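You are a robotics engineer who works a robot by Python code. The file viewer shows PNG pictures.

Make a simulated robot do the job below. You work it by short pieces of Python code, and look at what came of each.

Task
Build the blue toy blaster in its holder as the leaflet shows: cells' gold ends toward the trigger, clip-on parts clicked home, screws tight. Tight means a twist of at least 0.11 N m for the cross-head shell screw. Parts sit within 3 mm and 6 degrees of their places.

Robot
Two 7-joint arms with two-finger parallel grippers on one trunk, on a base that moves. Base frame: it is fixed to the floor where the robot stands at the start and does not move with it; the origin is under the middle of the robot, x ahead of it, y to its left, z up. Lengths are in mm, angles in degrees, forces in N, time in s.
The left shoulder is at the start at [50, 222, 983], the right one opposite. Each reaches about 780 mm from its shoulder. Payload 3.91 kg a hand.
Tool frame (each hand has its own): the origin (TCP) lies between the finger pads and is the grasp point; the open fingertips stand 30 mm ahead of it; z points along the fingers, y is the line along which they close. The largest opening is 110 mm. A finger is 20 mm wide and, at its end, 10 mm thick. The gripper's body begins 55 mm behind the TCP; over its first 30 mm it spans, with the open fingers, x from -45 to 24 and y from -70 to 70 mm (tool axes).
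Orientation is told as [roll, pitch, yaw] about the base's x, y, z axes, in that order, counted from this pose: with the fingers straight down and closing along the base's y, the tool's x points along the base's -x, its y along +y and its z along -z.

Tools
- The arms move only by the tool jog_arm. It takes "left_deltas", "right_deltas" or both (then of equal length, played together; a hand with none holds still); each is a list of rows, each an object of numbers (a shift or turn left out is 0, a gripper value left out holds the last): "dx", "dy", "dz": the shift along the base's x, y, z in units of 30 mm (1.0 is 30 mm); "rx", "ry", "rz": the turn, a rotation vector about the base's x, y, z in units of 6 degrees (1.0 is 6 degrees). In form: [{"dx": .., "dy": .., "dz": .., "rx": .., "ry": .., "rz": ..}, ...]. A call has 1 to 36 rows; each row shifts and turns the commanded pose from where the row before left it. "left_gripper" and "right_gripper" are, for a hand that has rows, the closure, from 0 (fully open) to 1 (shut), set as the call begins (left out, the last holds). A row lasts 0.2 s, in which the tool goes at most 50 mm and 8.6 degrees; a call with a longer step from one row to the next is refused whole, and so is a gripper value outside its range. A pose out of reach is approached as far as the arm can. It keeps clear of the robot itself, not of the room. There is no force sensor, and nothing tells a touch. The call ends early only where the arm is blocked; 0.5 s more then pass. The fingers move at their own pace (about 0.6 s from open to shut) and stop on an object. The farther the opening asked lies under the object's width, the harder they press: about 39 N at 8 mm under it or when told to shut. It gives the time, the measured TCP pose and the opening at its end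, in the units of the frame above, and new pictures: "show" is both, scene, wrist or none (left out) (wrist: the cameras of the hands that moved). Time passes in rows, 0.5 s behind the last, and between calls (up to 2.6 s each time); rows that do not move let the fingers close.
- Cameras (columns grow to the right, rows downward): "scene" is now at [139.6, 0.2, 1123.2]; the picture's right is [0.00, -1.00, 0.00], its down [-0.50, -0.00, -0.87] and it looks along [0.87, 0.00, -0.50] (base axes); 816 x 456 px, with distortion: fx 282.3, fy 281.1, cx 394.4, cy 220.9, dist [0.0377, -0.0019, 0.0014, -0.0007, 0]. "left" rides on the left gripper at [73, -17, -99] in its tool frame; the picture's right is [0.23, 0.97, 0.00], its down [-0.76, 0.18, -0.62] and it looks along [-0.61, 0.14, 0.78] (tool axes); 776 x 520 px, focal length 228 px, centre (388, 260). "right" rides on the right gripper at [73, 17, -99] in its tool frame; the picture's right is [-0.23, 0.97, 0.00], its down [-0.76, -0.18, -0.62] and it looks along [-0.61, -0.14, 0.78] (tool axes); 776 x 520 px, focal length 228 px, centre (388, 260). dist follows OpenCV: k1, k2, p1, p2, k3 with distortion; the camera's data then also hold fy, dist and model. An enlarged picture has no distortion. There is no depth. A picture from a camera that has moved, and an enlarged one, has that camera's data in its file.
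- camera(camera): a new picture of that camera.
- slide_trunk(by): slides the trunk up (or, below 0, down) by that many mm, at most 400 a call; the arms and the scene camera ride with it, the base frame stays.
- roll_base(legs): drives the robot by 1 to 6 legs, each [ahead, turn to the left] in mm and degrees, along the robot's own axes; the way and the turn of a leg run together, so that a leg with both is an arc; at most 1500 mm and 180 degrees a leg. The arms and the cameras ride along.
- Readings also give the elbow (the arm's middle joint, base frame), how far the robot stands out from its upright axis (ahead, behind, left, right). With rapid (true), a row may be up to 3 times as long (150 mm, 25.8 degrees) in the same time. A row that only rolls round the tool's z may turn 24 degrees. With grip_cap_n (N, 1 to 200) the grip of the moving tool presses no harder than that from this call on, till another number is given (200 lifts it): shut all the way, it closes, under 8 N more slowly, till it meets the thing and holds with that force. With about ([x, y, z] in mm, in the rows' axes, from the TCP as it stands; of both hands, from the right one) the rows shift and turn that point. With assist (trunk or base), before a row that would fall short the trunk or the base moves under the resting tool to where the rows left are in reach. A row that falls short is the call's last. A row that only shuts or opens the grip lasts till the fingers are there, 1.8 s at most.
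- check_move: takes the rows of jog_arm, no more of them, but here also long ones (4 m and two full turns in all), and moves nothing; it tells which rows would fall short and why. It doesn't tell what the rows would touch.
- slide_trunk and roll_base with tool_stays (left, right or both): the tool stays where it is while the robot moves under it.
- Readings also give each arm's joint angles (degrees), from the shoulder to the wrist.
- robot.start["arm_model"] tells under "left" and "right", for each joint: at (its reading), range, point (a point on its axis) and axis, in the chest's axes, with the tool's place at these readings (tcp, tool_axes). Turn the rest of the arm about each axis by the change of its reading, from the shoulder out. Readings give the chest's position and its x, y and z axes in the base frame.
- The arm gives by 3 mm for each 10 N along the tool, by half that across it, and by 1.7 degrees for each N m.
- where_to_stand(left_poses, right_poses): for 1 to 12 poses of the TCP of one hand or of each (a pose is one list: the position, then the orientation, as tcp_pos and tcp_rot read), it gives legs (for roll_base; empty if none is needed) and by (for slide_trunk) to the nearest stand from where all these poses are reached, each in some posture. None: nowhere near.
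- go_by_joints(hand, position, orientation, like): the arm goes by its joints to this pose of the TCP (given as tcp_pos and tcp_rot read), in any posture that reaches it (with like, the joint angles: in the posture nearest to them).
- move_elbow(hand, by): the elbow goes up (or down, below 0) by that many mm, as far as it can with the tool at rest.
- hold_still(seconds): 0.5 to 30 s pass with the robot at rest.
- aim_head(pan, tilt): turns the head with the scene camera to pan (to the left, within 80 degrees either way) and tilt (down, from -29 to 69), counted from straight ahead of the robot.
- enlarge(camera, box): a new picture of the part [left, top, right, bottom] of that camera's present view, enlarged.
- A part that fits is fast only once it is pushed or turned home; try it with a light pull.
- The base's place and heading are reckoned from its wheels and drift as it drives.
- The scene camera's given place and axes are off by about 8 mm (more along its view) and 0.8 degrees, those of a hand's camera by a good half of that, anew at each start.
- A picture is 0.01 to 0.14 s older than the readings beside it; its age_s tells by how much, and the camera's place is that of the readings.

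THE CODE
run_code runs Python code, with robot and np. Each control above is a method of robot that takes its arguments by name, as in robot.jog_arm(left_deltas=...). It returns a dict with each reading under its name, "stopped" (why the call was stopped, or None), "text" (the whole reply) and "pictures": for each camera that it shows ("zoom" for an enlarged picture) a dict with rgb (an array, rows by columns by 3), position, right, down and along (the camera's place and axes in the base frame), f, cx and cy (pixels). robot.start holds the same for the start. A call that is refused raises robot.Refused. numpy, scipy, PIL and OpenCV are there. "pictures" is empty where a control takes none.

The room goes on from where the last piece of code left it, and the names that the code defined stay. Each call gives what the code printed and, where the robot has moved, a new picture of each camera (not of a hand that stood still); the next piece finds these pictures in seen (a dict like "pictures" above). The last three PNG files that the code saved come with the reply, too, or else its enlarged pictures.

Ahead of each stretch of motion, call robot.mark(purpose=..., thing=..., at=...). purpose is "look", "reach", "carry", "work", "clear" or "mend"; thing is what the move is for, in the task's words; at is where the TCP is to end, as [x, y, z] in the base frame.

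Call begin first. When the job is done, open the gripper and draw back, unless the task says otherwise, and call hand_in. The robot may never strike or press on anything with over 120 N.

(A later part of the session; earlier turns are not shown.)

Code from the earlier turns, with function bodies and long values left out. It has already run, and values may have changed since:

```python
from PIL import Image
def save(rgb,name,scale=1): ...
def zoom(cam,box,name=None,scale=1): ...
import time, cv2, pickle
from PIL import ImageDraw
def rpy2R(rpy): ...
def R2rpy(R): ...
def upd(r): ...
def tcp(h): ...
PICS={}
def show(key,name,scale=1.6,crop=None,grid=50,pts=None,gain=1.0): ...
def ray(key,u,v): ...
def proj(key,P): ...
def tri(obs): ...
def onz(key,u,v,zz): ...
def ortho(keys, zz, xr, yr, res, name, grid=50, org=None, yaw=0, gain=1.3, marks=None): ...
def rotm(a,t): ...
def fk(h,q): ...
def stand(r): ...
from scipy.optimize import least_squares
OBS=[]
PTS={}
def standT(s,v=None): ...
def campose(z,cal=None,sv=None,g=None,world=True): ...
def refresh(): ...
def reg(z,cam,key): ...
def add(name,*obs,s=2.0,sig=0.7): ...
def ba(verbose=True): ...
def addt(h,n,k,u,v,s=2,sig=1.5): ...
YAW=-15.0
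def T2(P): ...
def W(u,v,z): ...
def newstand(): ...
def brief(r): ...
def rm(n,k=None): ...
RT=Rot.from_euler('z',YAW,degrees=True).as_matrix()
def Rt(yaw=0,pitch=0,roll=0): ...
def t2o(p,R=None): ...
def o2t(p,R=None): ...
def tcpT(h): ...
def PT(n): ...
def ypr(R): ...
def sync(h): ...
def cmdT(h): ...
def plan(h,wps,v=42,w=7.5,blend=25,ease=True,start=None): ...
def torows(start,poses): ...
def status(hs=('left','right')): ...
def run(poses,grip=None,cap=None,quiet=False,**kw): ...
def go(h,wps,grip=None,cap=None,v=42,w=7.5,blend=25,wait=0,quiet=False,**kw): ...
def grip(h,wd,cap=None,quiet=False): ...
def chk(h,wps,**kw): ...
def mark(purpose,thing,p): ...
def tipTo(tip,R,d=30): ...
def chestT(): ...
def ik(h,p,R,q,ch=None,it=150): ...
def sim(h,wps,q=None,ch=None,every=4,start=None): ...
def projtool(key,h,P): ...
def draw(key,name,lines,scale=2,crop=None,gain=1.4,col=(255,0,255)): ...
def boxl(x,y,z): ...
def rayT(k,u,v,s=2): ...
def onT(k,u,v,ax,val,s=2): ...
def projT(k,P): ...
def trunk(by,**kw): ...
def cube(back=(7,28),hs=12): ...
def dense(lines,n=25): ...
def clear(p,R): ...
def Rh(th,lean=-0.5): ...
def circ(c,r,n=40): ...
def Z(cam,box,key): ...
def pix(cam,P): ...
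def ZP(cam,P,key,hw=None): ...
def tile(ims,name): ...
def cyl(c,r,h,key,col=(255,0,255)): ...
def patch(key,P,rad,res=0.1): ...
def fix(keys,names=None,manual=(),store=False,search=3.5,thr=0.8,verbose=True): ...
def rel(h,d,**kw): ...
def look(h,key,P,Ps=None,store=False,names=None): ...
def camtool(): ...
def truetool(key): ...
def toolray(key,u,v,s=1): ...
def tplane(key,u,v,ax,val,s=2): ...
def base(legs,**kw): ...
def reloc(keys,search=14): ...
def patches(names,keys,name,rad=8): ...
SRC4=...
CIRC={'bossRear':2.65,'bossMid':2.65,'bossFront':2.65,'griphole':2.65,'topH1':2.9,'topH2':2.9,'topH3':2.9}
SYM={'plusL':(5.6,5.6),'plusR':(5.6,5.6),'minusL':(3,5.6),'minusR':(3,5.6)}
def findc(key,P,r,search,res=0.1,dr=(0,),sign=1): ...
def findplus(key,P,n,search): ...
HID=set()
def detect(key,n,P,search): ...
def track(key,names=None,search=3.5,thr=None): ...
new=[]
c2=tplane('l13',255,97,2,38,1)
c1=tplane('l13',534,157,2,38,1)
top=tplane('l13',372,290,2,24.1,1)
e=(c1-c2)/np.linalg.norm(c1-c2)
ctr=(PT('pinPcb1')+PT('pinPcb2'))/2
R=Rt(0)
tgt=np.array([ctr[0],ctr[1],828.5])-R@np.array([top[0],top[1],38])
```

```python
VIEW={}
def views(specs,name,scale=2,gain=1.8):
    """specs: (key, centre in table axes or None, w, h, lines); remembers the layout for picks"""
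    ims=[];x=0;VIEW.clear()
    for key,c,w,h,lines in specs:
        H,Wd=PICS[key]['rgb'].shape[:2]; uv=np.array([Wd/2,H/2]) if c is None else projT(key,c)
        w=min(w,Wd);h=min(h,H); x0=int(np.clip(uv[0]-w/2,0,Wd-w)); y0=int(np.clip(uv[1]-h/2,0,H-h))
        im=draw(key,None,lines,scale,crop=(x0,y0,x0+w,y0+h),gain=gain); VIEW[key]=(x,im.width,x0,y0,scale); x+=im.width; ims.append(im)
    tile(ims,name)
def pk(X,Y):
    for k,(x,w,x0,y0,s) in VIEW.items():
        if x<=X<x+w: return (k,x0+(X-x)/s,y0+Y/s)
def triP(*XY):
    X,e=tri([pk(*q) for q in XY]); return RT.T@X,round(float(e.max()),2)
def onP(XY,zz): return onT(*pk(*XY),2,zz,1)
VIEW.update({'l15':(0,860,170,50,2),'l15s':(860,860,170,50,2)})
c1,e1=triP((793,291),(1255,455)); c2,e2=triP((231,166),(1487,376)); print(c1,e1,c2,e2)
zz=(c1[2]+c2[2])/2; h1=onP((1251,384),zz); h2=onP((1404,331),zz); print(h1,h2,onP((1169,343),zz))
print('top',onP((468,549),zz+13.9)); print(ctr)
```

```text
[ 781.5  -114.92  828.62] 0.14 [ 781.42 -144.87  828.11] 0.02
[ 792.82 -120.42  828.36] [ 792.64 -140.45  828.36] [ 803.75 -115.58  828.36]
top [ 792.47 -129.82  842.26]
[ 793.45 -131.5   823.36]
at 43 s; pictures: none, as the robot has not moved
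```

```python
def ins(h,d,dz,first=1.5,v=3.5,**kw):
    p,R=cmdT(h); return go(h,[(p+[d[0],d[1],-first],R),(p+[d[0],d[1],dz],R)],v=v,blend=0,wait=1,**kw)
mark('work','circuit board',[793,-131,855])
ins('left',[0.8,-1.45],-11.8)
tp,tR=look('left','l16',[[793,-131,815],[793,-131,832]])
views([(k,[793,-131,822],400,340,[]) for k in('l16','l16s')],'a.png')
```

```text
left t 44.2 tcp [ 795.  -132.4  855.3] ypr [-0.1  0.1 -0. ] err [1.2 0.1 0.6] [-0.  -0.1 -0.1] w 9.9 
   q [124.0, 22.8, -116.3, 101.0, -60.8, 74.6, -74.0] elb [ 852.  142. 1114.] chest z 962.4
l16w fix [ 0.   -0.01 -0.04] [ 1.27  0.53 -1.41] {'bossRear': 0.25, 'bossMid': 0.34, 'strip1': 0.09, 'strip2': 0.23, 'strip3': 0.15, 'plusL': 0.08, 'plusR': 0.11}
l16sw fix [ 0.09 -0.01 -0.02] [0.92 0.72 0.74] {'bossRear': 0.32, 'bossMid': 0.09, 'bossFront': 0.19, 'topH2': 0.17, 'strip7': 0.15, 'strip8': 0.13, 'plusL': 0.17, 'plusR': 0.11}
true tool [ 793.17 -131.6   856.31] [-0.14  0.21  0.02]
at 44 s; pictures: scene, left, a.png
```

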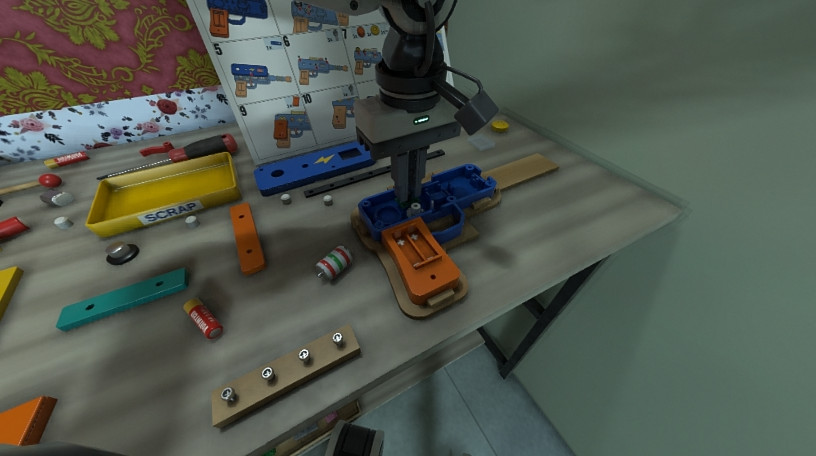

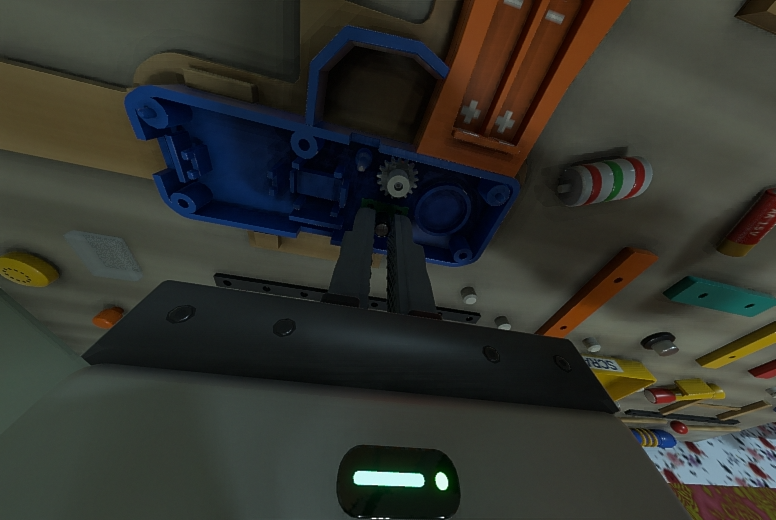

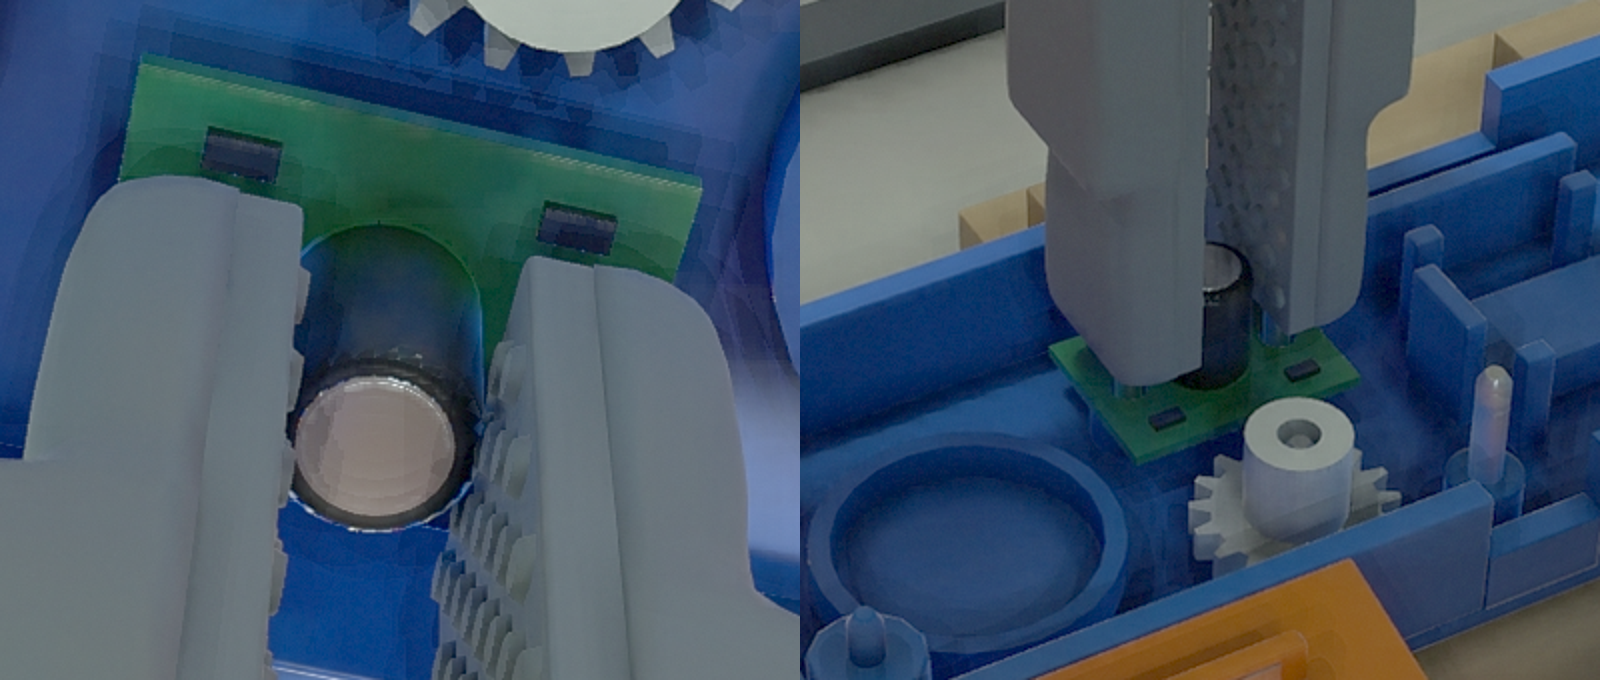

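```python
rel('left',[0,0,-2],quiet=True)
mark('clear','circuit board',[793,-131,900])
rel('left',[0,0,2],grip=16,wait=1,quiet=True)
sp=(PT('spkTop')+PT('spkBase'))/2; print(PT('spkTop'),PT('spkBase'))
p,R=cmdT('left'); Rs=Rt(0)
wl=[(p+[0,0,35],R),tipTo([835,40,880],Rs),tipTo([sp[0],sp[1],850],Rs)]
mark('reach','speaker',[sp[0],sp[1],838.5])
a=plan('left',wl[:1],v=25); run({'left':a},quiet=True)
a=plan('left',wl[1:]); a+=plan('left',[tipTo([sp[0],sp[1],808.5],Rs)],v=14,start=a[-1])
run({'left':a},grip={'left':34})
def hlook(h,key,P,store=False):
    Z(h,[170,20,590,310],key+'w'); fix(key+'w',store=store); ZP(h,P,key); tp,tR=truetool(key); print('true tool',tp,ypr(tR)); return tp,tR
tp,tR=hlook('left','l17',sp); print(tR.T@(PT('spkTop')-tp))
views([('l17',None,776,520,cyl(PT('spkTop'),9,11,'l17')+cyl(PT('spkBase'),14,4.5,'l17'))],'a.png',1.5)
```

```text
[884.05 211.65 817.01] [883.79 211.62 805.53]
left t 49.4 tcp [884.  213.6 836.6] ypr [-0.2  0.   0.1] err [ 0.1  2.  -1.9] [ 0.1 -0.  -0.2] w 34.0 
   q [133.7, 101.7, -114.8, 129.9, -84.5, 109.4, -109.8] elb [775. 460. 928.] chest z 966.2
l17w fix [ 0.01  0.05 -0.12] [-1.47 -0.96  0.31] {'teal2': 0.08, 'yel2': 0.11}
true tool [884.38 211.36 837.28] [-0.01 -0.01  0.15]
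[ 0.32  0.24 20.27]
at 49 s; pictures: scene, left, a.png
```

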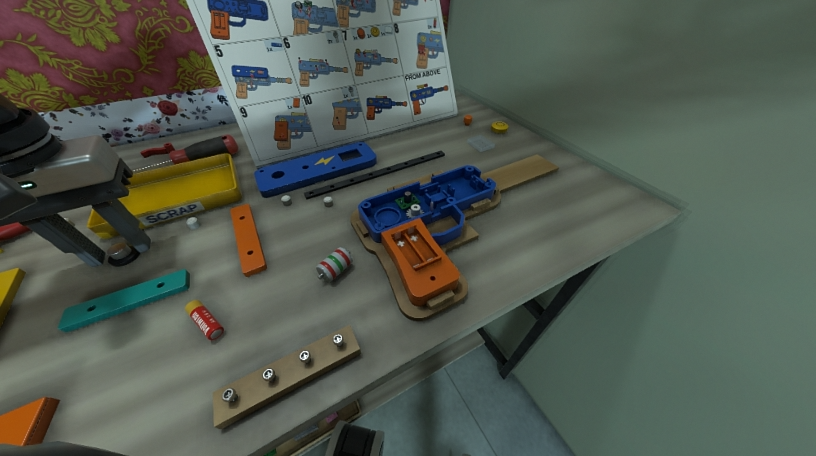

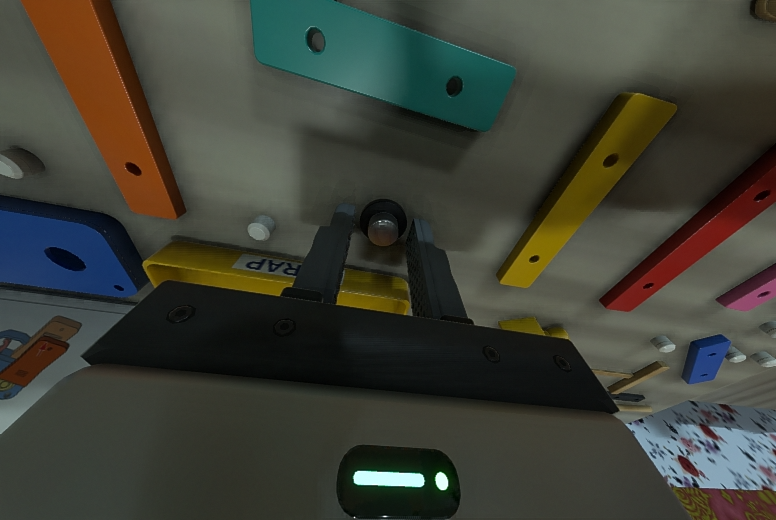

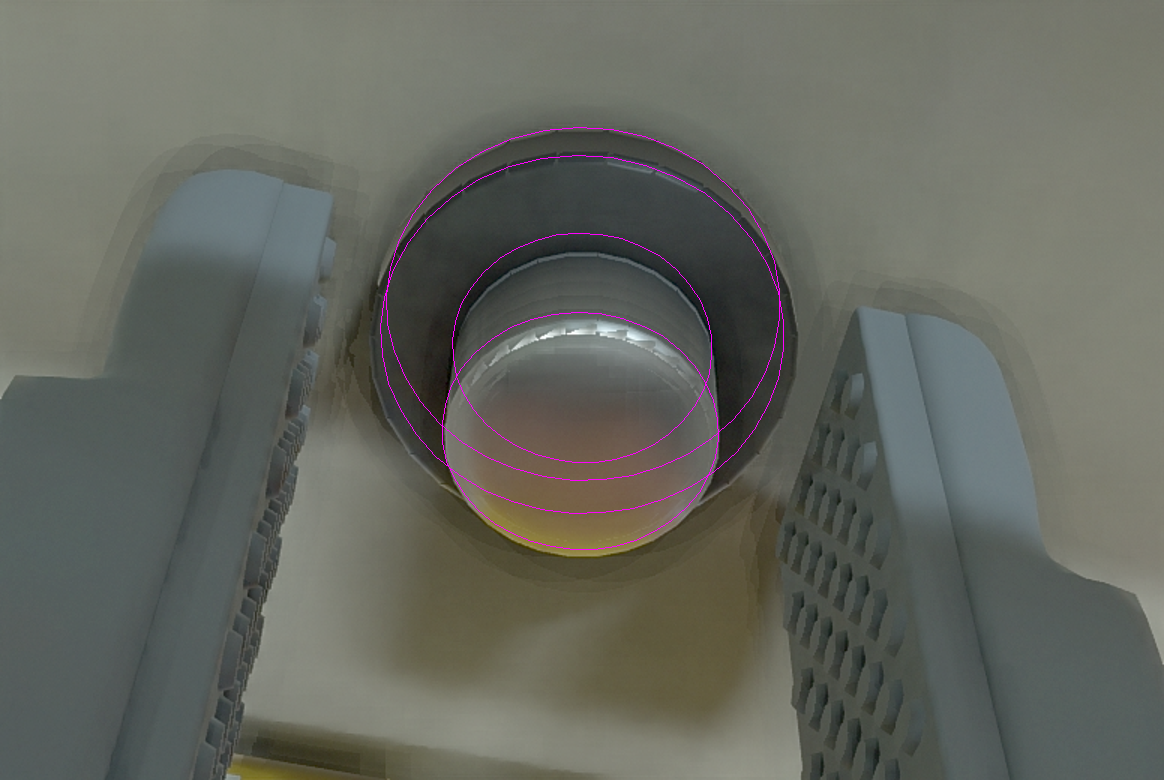

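```python
for k,uv in(('r9',[(983,738),(1345,700),(1168,566),(1165,893)]),('s9',[(442,690),(722,680),(580,571),(583,790)])):
    q=np.array([onT(k,u,v,2,816.6) for u,v in uv]); print(k,np.linalg.norm(q[:,:2]-PT('ring')[:2],axis=1))
for k in('r9','s9','l15s','l16s','s1','r1'): print(k,findc(k,PT('ring'),15.5,1.5,dr=np.arange(-1,1.1,.1)),findc(k,PT('ring'),18,1.5,dr=np.arange(-1,1.1,.1),sign=-1))
rel('left',[0,0,2],quiet=True); grip('left',0,cap=15)
ZP('left',sp,'l18')
p,R=cmdT('left'); rg=PT('ring')
wl=[(p+[0,0,45],R),tipTo([830,50,880],Rs),tipTo([rg[0],rg[1],862],Rs),tipTo([rg[0],rg[1],838],Rs)]
mark('carry','speaker',wl[-1][0])
go('left',wl,blend=12,wait=1)
tp,tR=look('left','l19',[[780,-94,815],[780,-94,846]])
views([(k,[780,-94,830],420,380,cyl(rg,15.5,0,k,(0,255,0))) for k in('l19','l19s')],'a.png')
```

```text
r9 [15.26 14.33 14.52 16.41]
s9 [15.57 15.2  16.25 15.24]
r9 (0.4256785809993744, np.float64(1.0), np.float64(-0.1), np.float64(15.4)) (0.5549284219741821, np.float64(0.9), np.float64(-0.1), np.float64(17.9))
s9 (0.46900704503059387, np.float64(0.8), np.float64(-0.1), np.float64(15.4)) (0.4916805624961853, np.float64(0.8), np.float64(-0.1), np.float64(17.9))
l15s (0.5369035005569458, np.float64(0.8), np.float64(-0.2), np.float64(15.4)) (0.34455084800720215, np.float64(0.9), np.float64(-0.2), np.float64(17.9))
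l16s (0.5229576230049133, np.float64(0.9), np.float64(-0.30000000000000004), np.float64(15.4)) (0.31115683913230896, np.float64(0.9), np.float64(-0.2), np.float64(17.9))
s1 (0.5593757629394531, np.float64(0.8), np.float64(-0.1), np.float64(15.5)) (0.516351580619812, np.float64(0.8), np.float64(-0.2), np.float64(17.9))
r1 (0.5075016021728516, np.float64(1.0), np.float64(-0.2), np.float64(15.5)) (0.4603777527809143, np.float64(1.0), np.float64(-0.1), np.float64(17.9))
left t 51.3 tcp [884.8 213.1 838.6] ypr [-0.1 -0.   0. ] err [ 0.9  1.5 -1.9] [ 0.   0.  -0.1] w 16.8 
   q [133.9, 101.6, -114.4, 129.8, -84.1, 109.7, -109.6] elb [776. 460. 933.] chest z 966.2
left t 54.0 tcp [779.1 -93.7 866.4] ypr [-0.1 -0.   0. ] err [-1.4  0.7 -1.6] [ 0.   0.  -0.1] w 16.8 
   q [120.2, 31.4, -106.6, 110.4, -65.9, 81.7, -67.3] elb [ 875.  175. 1096.] chest z 964.1
l19w fix [-0.06 -0.08 -0.02] [-0.47 -0.79 -1.02] {'bossMid': 0.27, 'strip1': 0.03, 'strip2': 0.07, 'strip3': 0.12, 'ohole': 0.25, 'plusL': 0.22, 'plusR': 0.11}
l19sw fix [ 0.11 -0.03 -0.01] [1.2  0.88 0.46] {'bossRear': 0.36, 'bossMid': 0.04, 'bossFront': 0.3, 'topH2': 0.22, 'strip7': 0.12, 'strip8': 0.2, 'plusL': 0.2, 'plusR': 0.17}
true tool [779.11 -93.23 868.31] [-0.17  0.    0.04]
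at 54 s; pictures: scene, left, a.png
```

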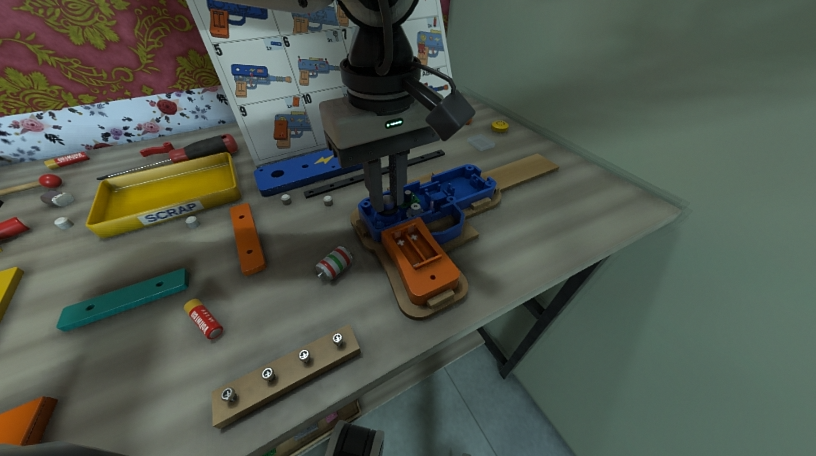

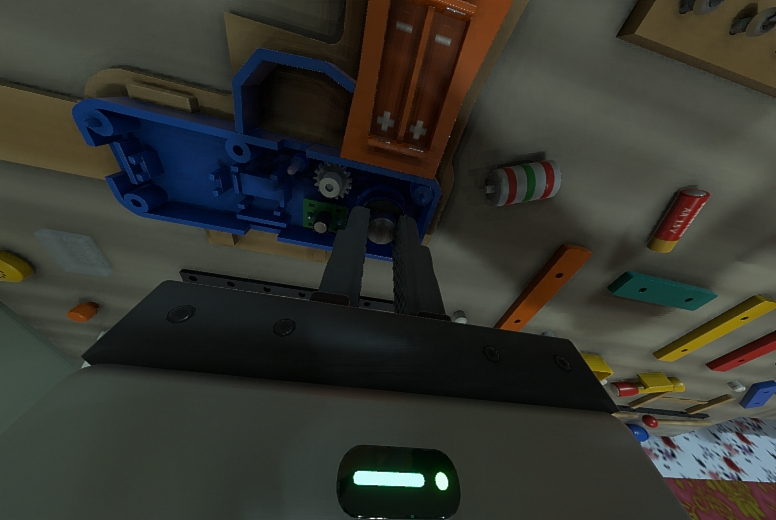

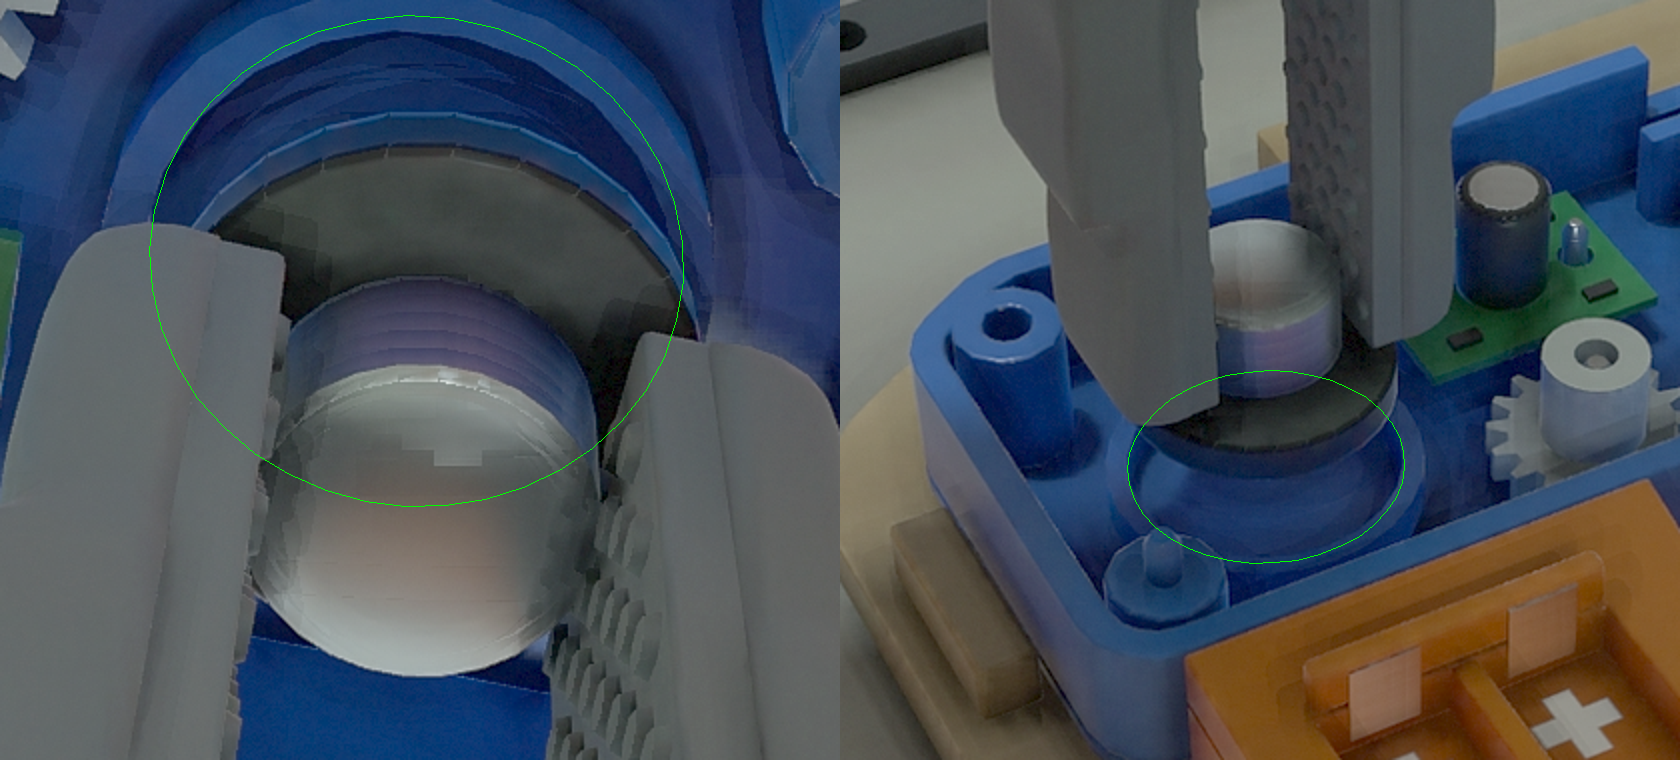

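```python
PTS['ring']=RT@np.array([781.4,-94.55,816.6]); rm('ring')
def fitcirc(c0,circs):
    """circs: list of (z, r, [picks], sig_z, sig_r)"""
    def res(x):
        o=[]
        for i,cc in enumerate(circs):
            z,r=x[2+2*i:4+2*i]
            o+=[(np.linalg.norm(onP(q,z)[:2]-x[:2])-r)/0.1 for q in cc[2]]; o+=[(z-cc[0])/(cc[3] if len(cc)>3 else 3),(r-cc[1])/(cc[4] if len(cc)>4 else 1)]
        return o
    s=least_squares(res,list(c0[:2])+[v for cc in circs for v in cc[:2]],loss='soft_l1'); print('centre',s.x[:2],'z,r',s.x[2:],'rms',np.sqrt(np.mean(np.square(s.fun)))*0.1); return s.x
x=fitcirc([779.5,-93.5],[(834,14.7,[(214,236),(268,187),(325,160),(388,150),(455,151),(521,166),(581,194),(633,235),(671,280),(1177,431),(1205,443),(1240,450),(1272,451),(1305,445),(1335,434),(1362,420),(1383,400),(1393,375)]),
(830,14.7,[(258,147),(322,122),(388,114),(455,114),(520,127),(580,153),(633,192),(673,243),(1180,455),(1240,475),(1300,472),(1360,445),(1397,405)]),
(837,9,[(290,336),(340,292),(420,277),(490,289),(545,325),(583,375),(1222,391),(1262,396),(1300,388),(1330,370),(1341,350)])])
```

```text
centre [779.34 -93.9 ] z,r [833.87  14.47 831.01  15.21 836.36   8.73] rms 0.13206464955147398
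at 54 s; pictures: none, as the robot has not moved
```

```python
inh=tR.T@(np.array([779.35,-93.9,830])-tp)
def where(h,inh,key):
    Z(h,[170,20,590,310],key); fix(key,verbose=False); tp,tR=truetool(key); c=tp+tR@inh; print('part at',c,ypr(tR)); return c
rel('left',[2.05,-0.65,-11.5],v=8,wait=1,quiet=True)
c=where('left',inh,'l20w'); d=PT('ring')-c; print(d)
mark('work','speaker',[781,-94,850])
if np.hypot(*d[:2])<1.2:
    ins('left',d,811.5-c[2]-2.5,first=0.7)
    c=where('left',inh,'l21w')
tp,tR=look('left','l21',[[780,-94,815],[780,-94,830]])
views([(k,[780,-94,820],420,380,[]) for k in('l21','l21s')],'a.png')
```

```text
part at [783.02 -95.7  818.  ] [-0.1  -0.04  0.12]
[-1.62  1.15 -1.4 ]
l21w fix [-0.03 -0.01  0.01] [ 0.64  0.48 -0.21] {'bossMid': 0.28, 'ohole': 0.31, 'plusL': 0.2, 'plusR': 0.1}
l21sw fix [ 0.11 -0.03 -0.03] [1.08 0.85 0.54] {'bossRear': 0.35, 'bossMid': 0.1, 'bossFront': 0.25, 'topH2': 0.13, 'strip7': 0.21, 'strip8': 0.16, 'plusL': 0.21, 'plusR': 0.18}
true tool [782.8  -95.05 856.34] [-0.1  -0.04  0.12]
at 55 s; pictures: scene, left, a.png
```

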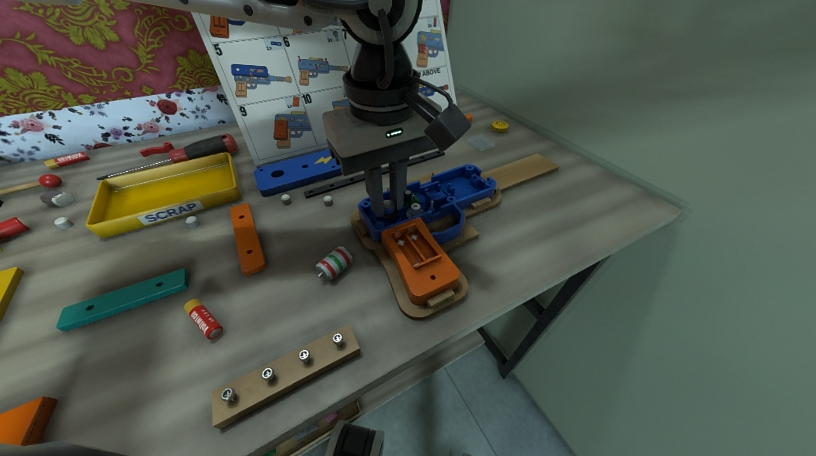

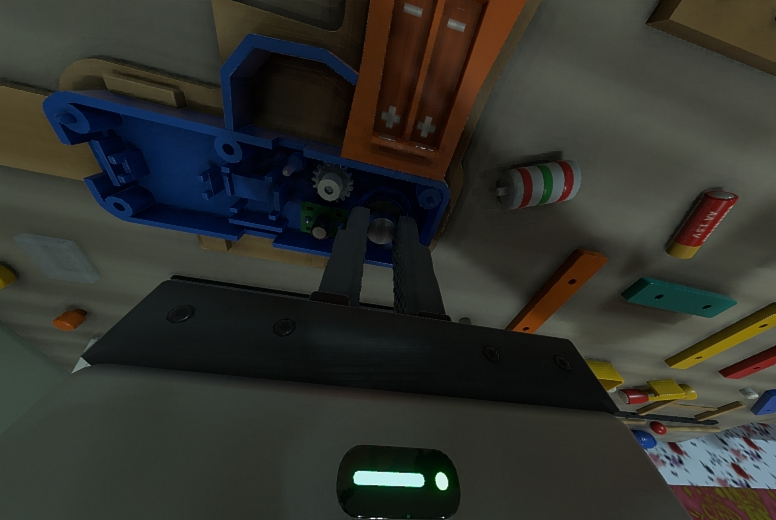

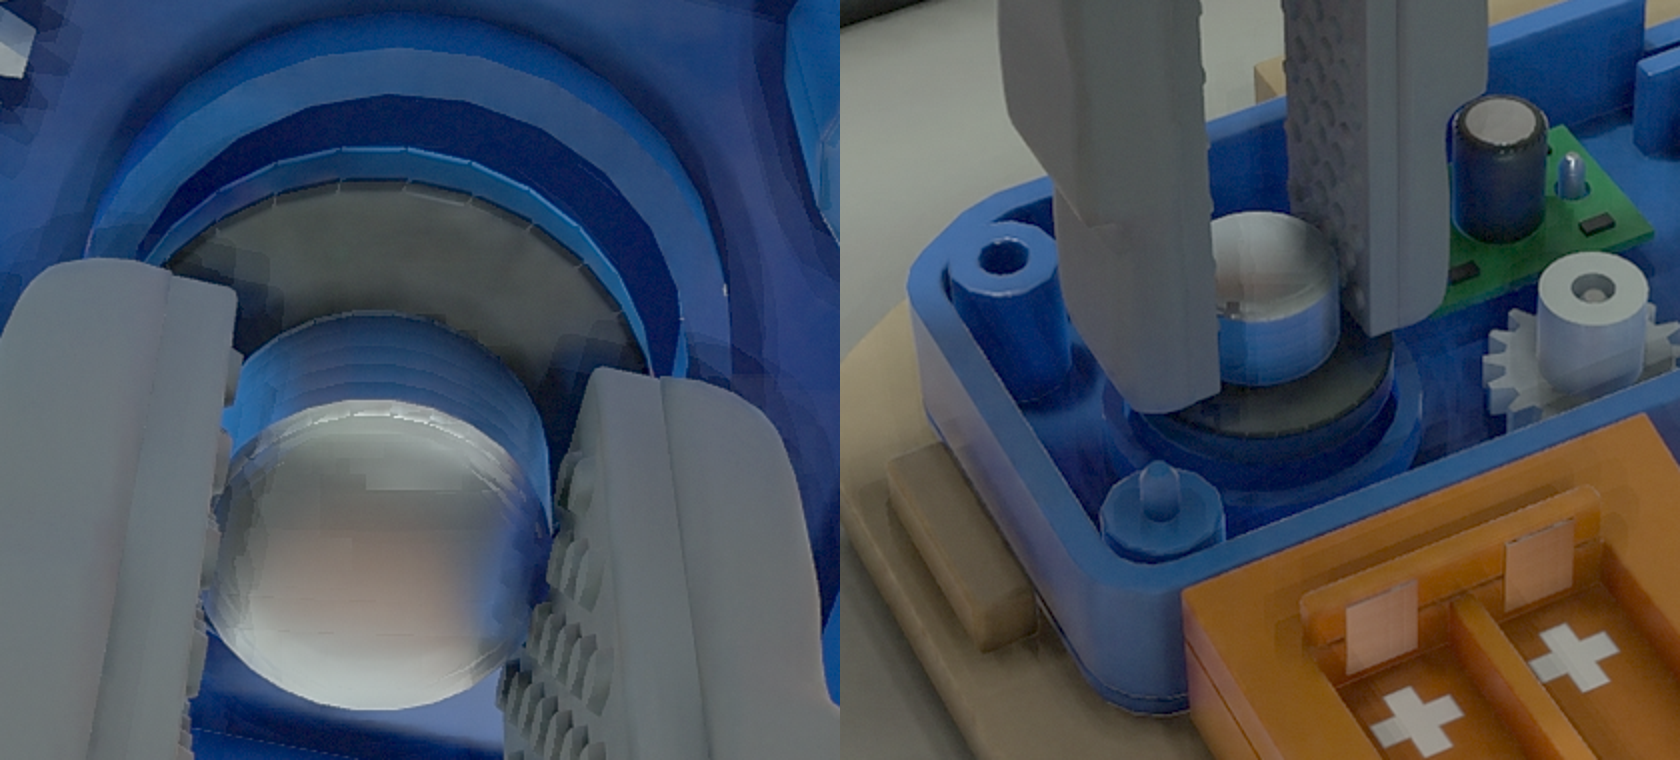

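```python
def align(h,inh,target,key,tol=0.4,n=3,gain=0.85):
    for i in range(n+1):
        c=where(h,inh,key+'_%d'%i); d=np.asarray(target)[:2]-c[:2]
        if np.hypot(*d)<tol or i==n: break
        rel(h,[gain*d[0],gain*d[1],0],quiet=True)
    print('left over',d); return c,d
c,d=align('left',inh,PT('ring'),'l22',n=2)
```

```text
part at [782.99 -95.68 818.02] [-0.11 -0.04  0.11]
part at [781.5  -93.79 817.94] [-0.18 -0.01  0.08]
part at [781.09 -94.73 818.02] [-0.12 -0.04  0.07]
left over [0.31 0.18]
at 56 s; pictures: scene, 211_zoom.png, 213_zoom.png, 215_zoom.png
```

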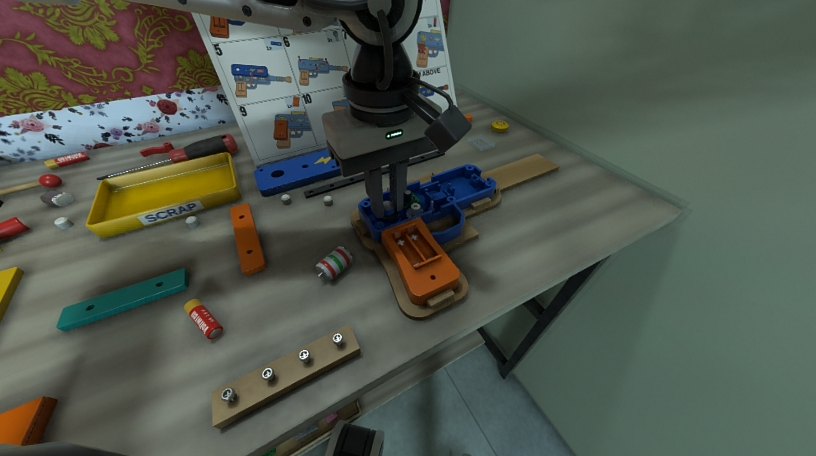

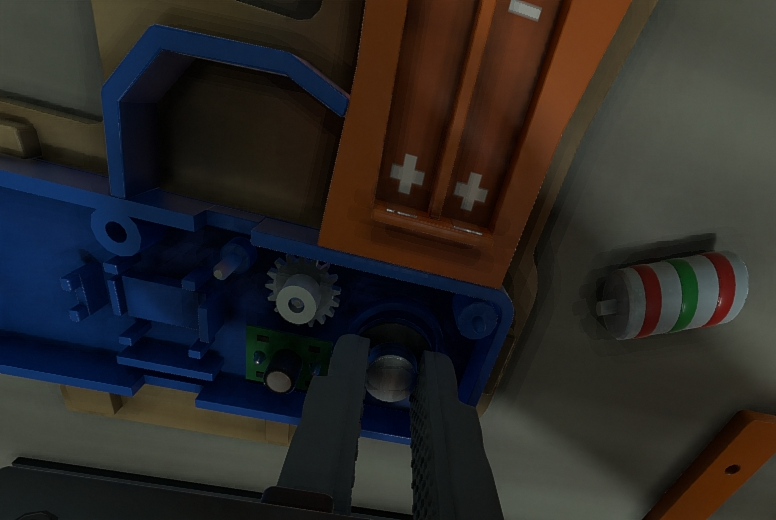

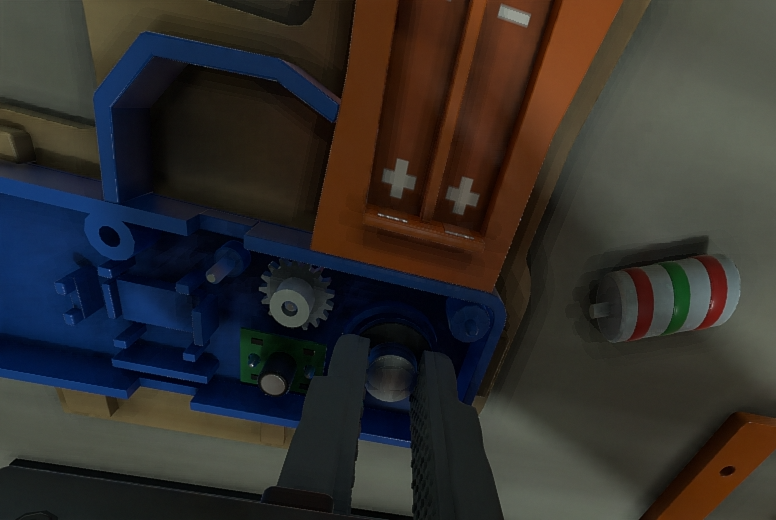

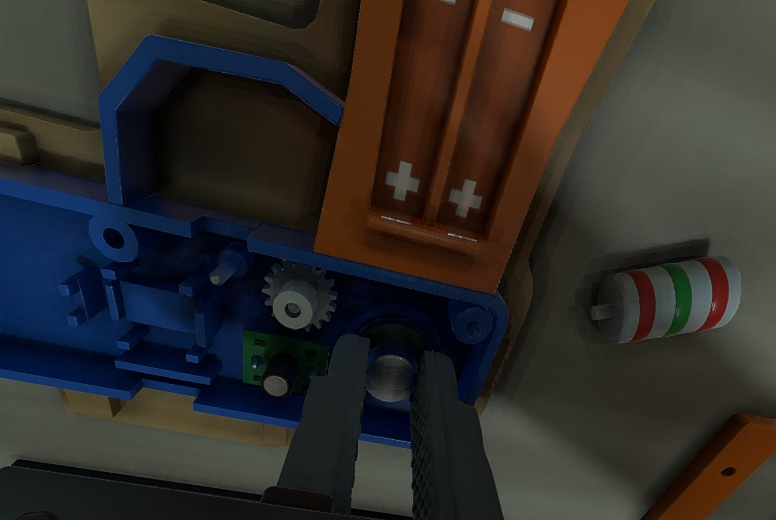

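```python
ins('left',[0.2,0.1],-9,first=0.7)
tp,tR=look('left','l23',[[780,-94,815],[780,-94,830]]); print(tp+tR@inh)
views([(k,[780,-94,820],420,380,[]) for k in('l23','l23s')],'a.png')
```

```text
left t 56.9 tcp [783.1 -94.8 850.7] ypr [-0.2  0.1 -0. ] err [ 1.8 -0.2  3.2] [-0.  -0.1 -0.2] w 16.7 
   q [118.1, 31.4, -107.7, 111.0, -68.4, 80.0, -66.8] elb [ 877.  175. 1082.] chest z 964.2
l23w fix [ 0.   -0.04  0.01] [ 0.01 -0.97 -0.69] {'bossMid': 0.51, 'ohole': 0.43, 'plusL': 0.26, 'plusR': 0.17}
l23sw fix [ 0.15 -0.09 -0.03] [1.66 1.29 0.24] {'bossRear': 0.48, 'bossMid': 0.13, 'bossFront': 0.31, 'topH2': 0.22, 'strip7': 0.29, 'strip8': 0.21, 'plusL': 0.32, 'plusR': 0.22}
true tool [780.86 -94.45 850.39] [-0.2   0.12  0.04]
[781.17 -95.12 812.08]
at 57 s; pictures: scene, left, a.png
```

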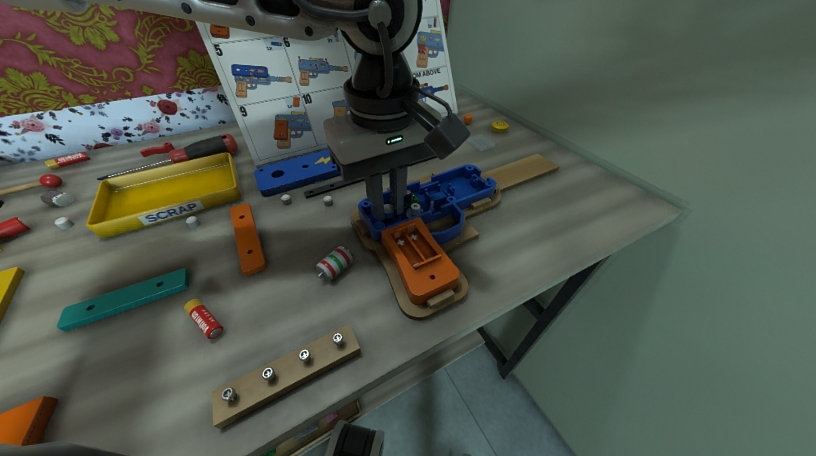

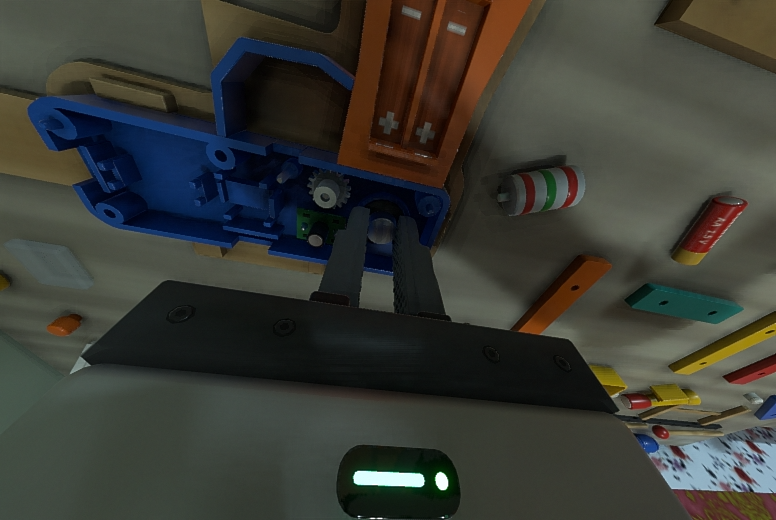

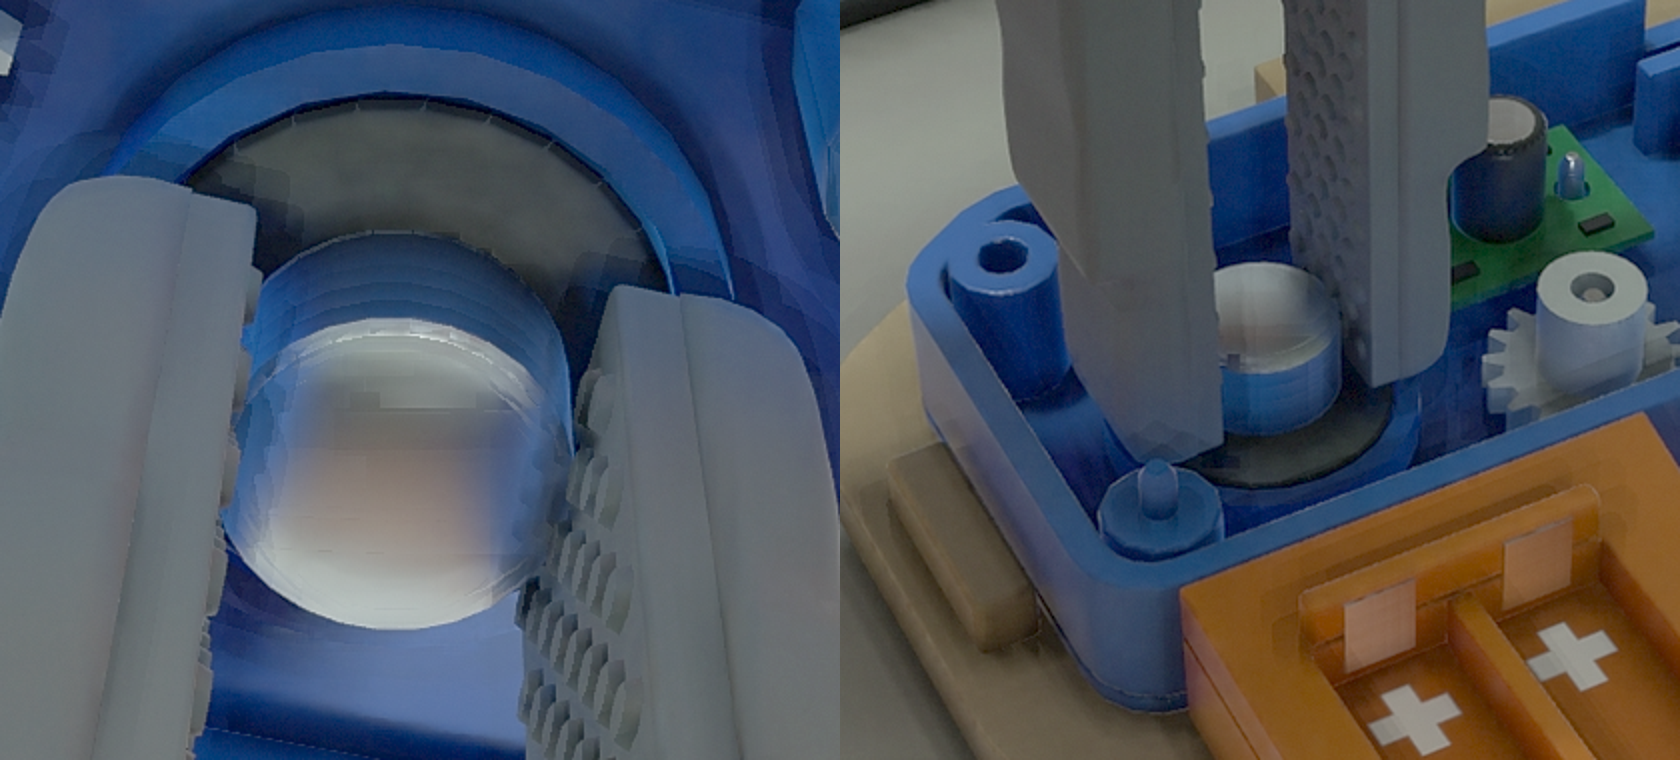

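```python
def tr2(*o,s=2):
    X,e=tri([(k,u/s,v/s) for k,u,v in o]); return (RT.T@X).round(1),round(float(e.max()),2)
G=dict(rearFL=[('s1',752,372),('r1',799,579)],rearNL=[('s1',787,436),('r1',787,474)],rearNR=[('s1',801,430),('r1',769,477)],
frontFL=[('s1',920,370),('r1',599,606)],frontNR=[('s1',982,425),('r1',568,516)],frontNL=[('s1',966,430),('r1',583,513)],platFR=[('s1',915,377),('r1',608,610)],
ribNL=[('s1',697,307),('r1',817,689)],ribNR=[('s1',898,276),('r1',607,722)],ribFR=[('s1',892,263),('r1',609,740)],notchFloorR=[('s1',822,259),('r1',659,779)],notchFloorRo=[('s1',815,240),('r1',661,800)],
notchTopL=[('s1',706,238),('r1',793,768)],notchTopLo=[('s1',698,220),('r1',795,792)],notchTopR=[('s1',840,217),('r1',653,790)],
bribFL=[('s1',1269,266),('r1',228,722)],bribFR=[('s1',1287,260),('r1',211,726)],bribNR=[('s1',1389,382),('r1',161,541)],
bnFi=[('s1',1352,253),('r1',160,713)],bnFo=[('s1',1373,247),('r1',135,718)],bnNi=[('s1',1425,345),('r1',117,580)],bnNo=[('s1',1447,338),('r1',92,584)],bnFloor=[('s1',1345,290),('r1',150,700)],
forkAfloor=[('s1',1022,378),('r1',524,578)],blkR=[('s1',843,140),('r1',583,960)],blkL=[('s1',432,199),('r1',1013,893)],
tnFloor=[('s1',870,623),('r1',747,250)],tnTopR=[('s1',899,585),('r1',742,254)],tnTopL=[('s1',787,601),('r1',853,233)])
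for n,o in G.items(): print(n,*tr2(*o))
for n in('mpA','mpB','mpC','mpD','forkA1','forkA2','forkB1','forkB2','pegRear','pegFront','drumL','drumR','trigHole','trigTip','motT1','motT2'): print(n,PT(n))
ortho(['l1c'],811,(1020,1230),(130,580),0.3,'a.png',grid=20,yaw=YAW,gain=1.5)
ortho(['r1'],826,(735,860),(-275,-55),0.15,'b.png',grid=10,yaw=YAW,gain=1.5)
```

```text
rearFL [ 786.8 -156.4  827.2] 0.36
rearNL [ 774.3 -155.5  828. ] 0.13
rearNR [ 774.4 -157.9  828.4] 0.41
frontFL [ 787.4 -186.2  819.4] 0.26
frontNR [ 775.3 -188.   821.4] 0.0
frontNL [ 775.4 -185.8  820.7] 0.03
platFR [ 787.9 -185.5  817.8] 0.33
ribNL [ 801.5 -156.3  824.4] 0.24
ribNR [ 801.3 -188.   824.6] 0.23
ribFR [ 803.6 -188.2  824.9] 0.25
notchFloorR [ 810.8 -182.7  819. ] 0.39
notchFloorRo [ 813.6 -182.8  820.1] 0.26
notchTopL [ 810.8 -161.4  828.3] 0.12
notchTopLo [ 814.  -161.6  828.7] 0.08
notchTopR [ 810.6 -182.6  828.6] 0.1
bribFL [ 793.5 -244.1  823.1] 0.02
bribFR [ 793.4 -246.5  824. ] 0.02
bribNR [ 769.3 -245.9  824.8] 0.22
bnFi [ 789.9 -252.4  828.4] 0.25
bnFo [ 790.1 -256.1  828.6] 0.07
bnNi [ 772.9 -253.1  827.1] 0.13
bnNo [ 772.9 -256.5  827.8] 0.05
bnFloor [ 789.5 -255.6  819.5] 0.1
forkAfloor [ 781.2 -196.2  823.4] 0.62
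blkR [ 835.5 -200.6  815.9] 0.28
blkL [ 835.3 -131.1  817.1] 0.4
tnFloor [ 748.7 -157.   818.8] 0.09
tnTopR [ 748.5 -157.4  828.3] 0.42
tnTopL [ 748.7 -142.   828. ] 0.05
mpA [ 793.13 -161.2   826.21]
mpB [ 793.04 -183.03  826.45]
mpC [ 769.24 -161.35  826.14]
mpD [ 769.26 -183.18  826.04]
forkA1 [ 786.47 -195.73  828.37]
forkA2 [ 776.43 -195.67  828.47]
forkB1 [ 786.6  -236.94  827.78]
forkB2 [ 776.49 -236.73  828.01]
pegRear [759.44 -72.63 834.41]
pegFront [ 759.09 -245.06  834.3 ]
drumL [733.08  14.12 813.38]
drumR [751.08 -28.54 813.13]
trigHole [1132.95  168.34  817.98]
trigTip [1134.17  210.79  812.88]
motT1 [1034.2   295.55  817.42]
motT2 [1040.91  290.54  816.83]
at 57 s; pictures: a.png, b.png
```

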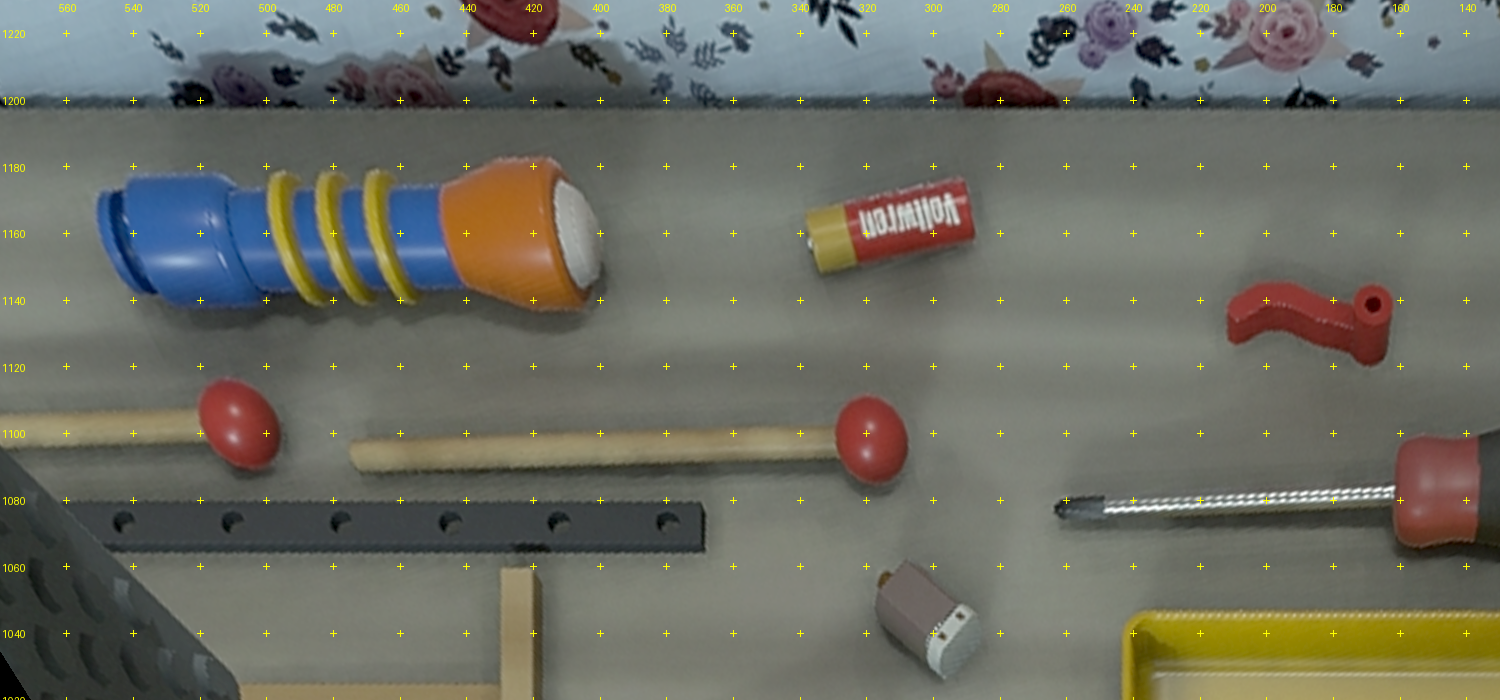

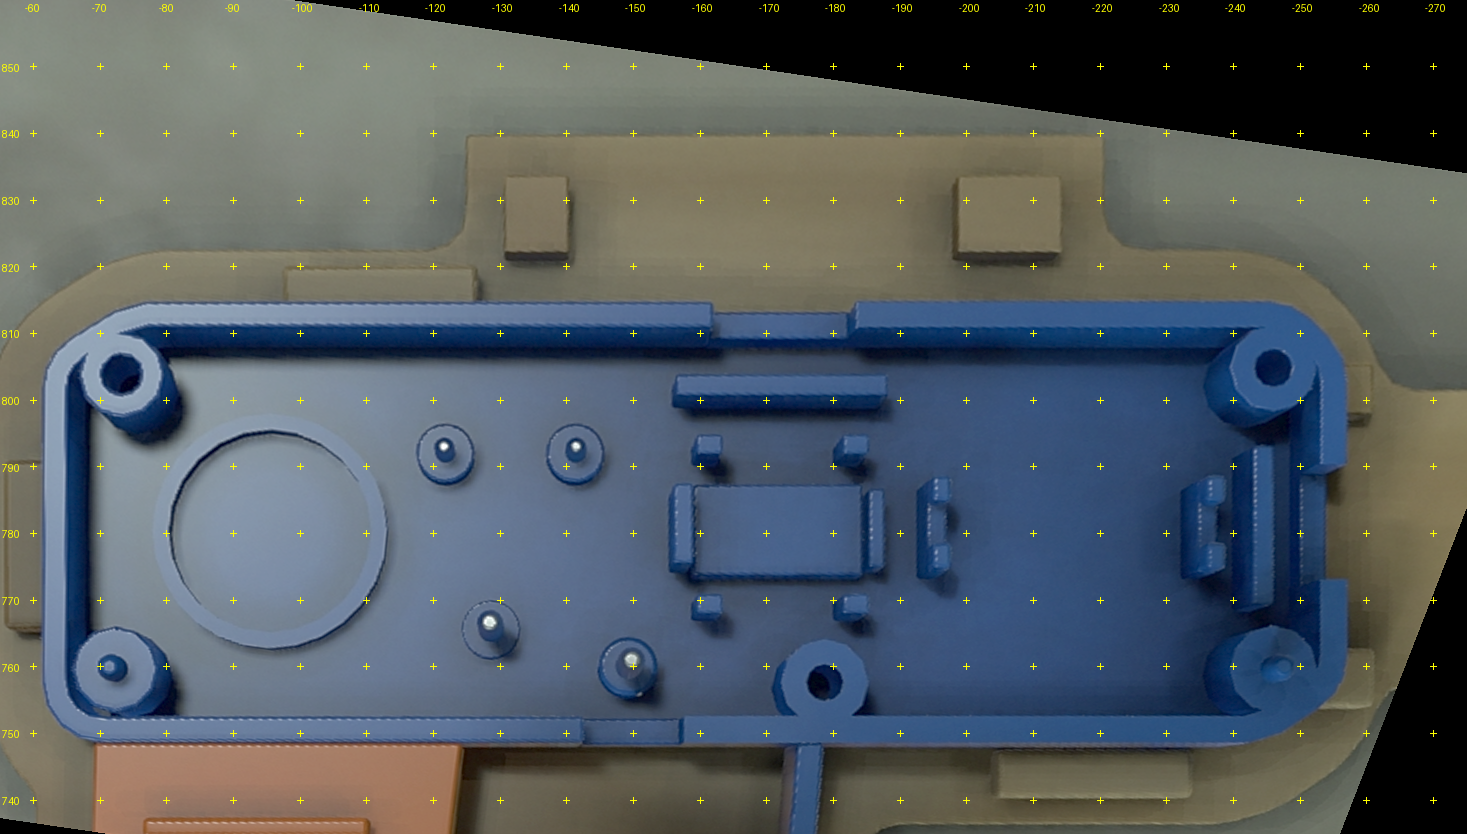

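```python
l0=PT('lBR'); lup=(PT('lTR')-l0); lup[1]=0; lup/=np.linalg.norm(lup); ln=np.array([lup[2],0,-lup[0]])
def leafrect(key,a,b,res):
    A,B=np.meshgrid(np.arange(a[1],a[0],-res),np.arange(b[1],b[0],-res),indexing='ij')
    P=l0+A[...,None]*lup+B[...,None]*np.array([0,1.,0]); uv=(projT(key,P)-0.5).astype(np.float32)
    return (255*(cv2.remap(np.ascontiguousarray(PICS[key]['rgb']).astype(np.uint8),uv[...,0],uv[...,1],cv2.INTER_CUBIC)/255.)**(1/1.4)).astype(np.uint8)
ZP('scene',l0+50*lup+[0,65,0],'sFA')
ims=[leafrect(k,(20,75),(50,112),0.08) for k in('r1c','sFA')]
Image.fromarray(np.concatenate(ims,1)).save('a.png')
```

```text
at 57 s; pictures: a.png
```

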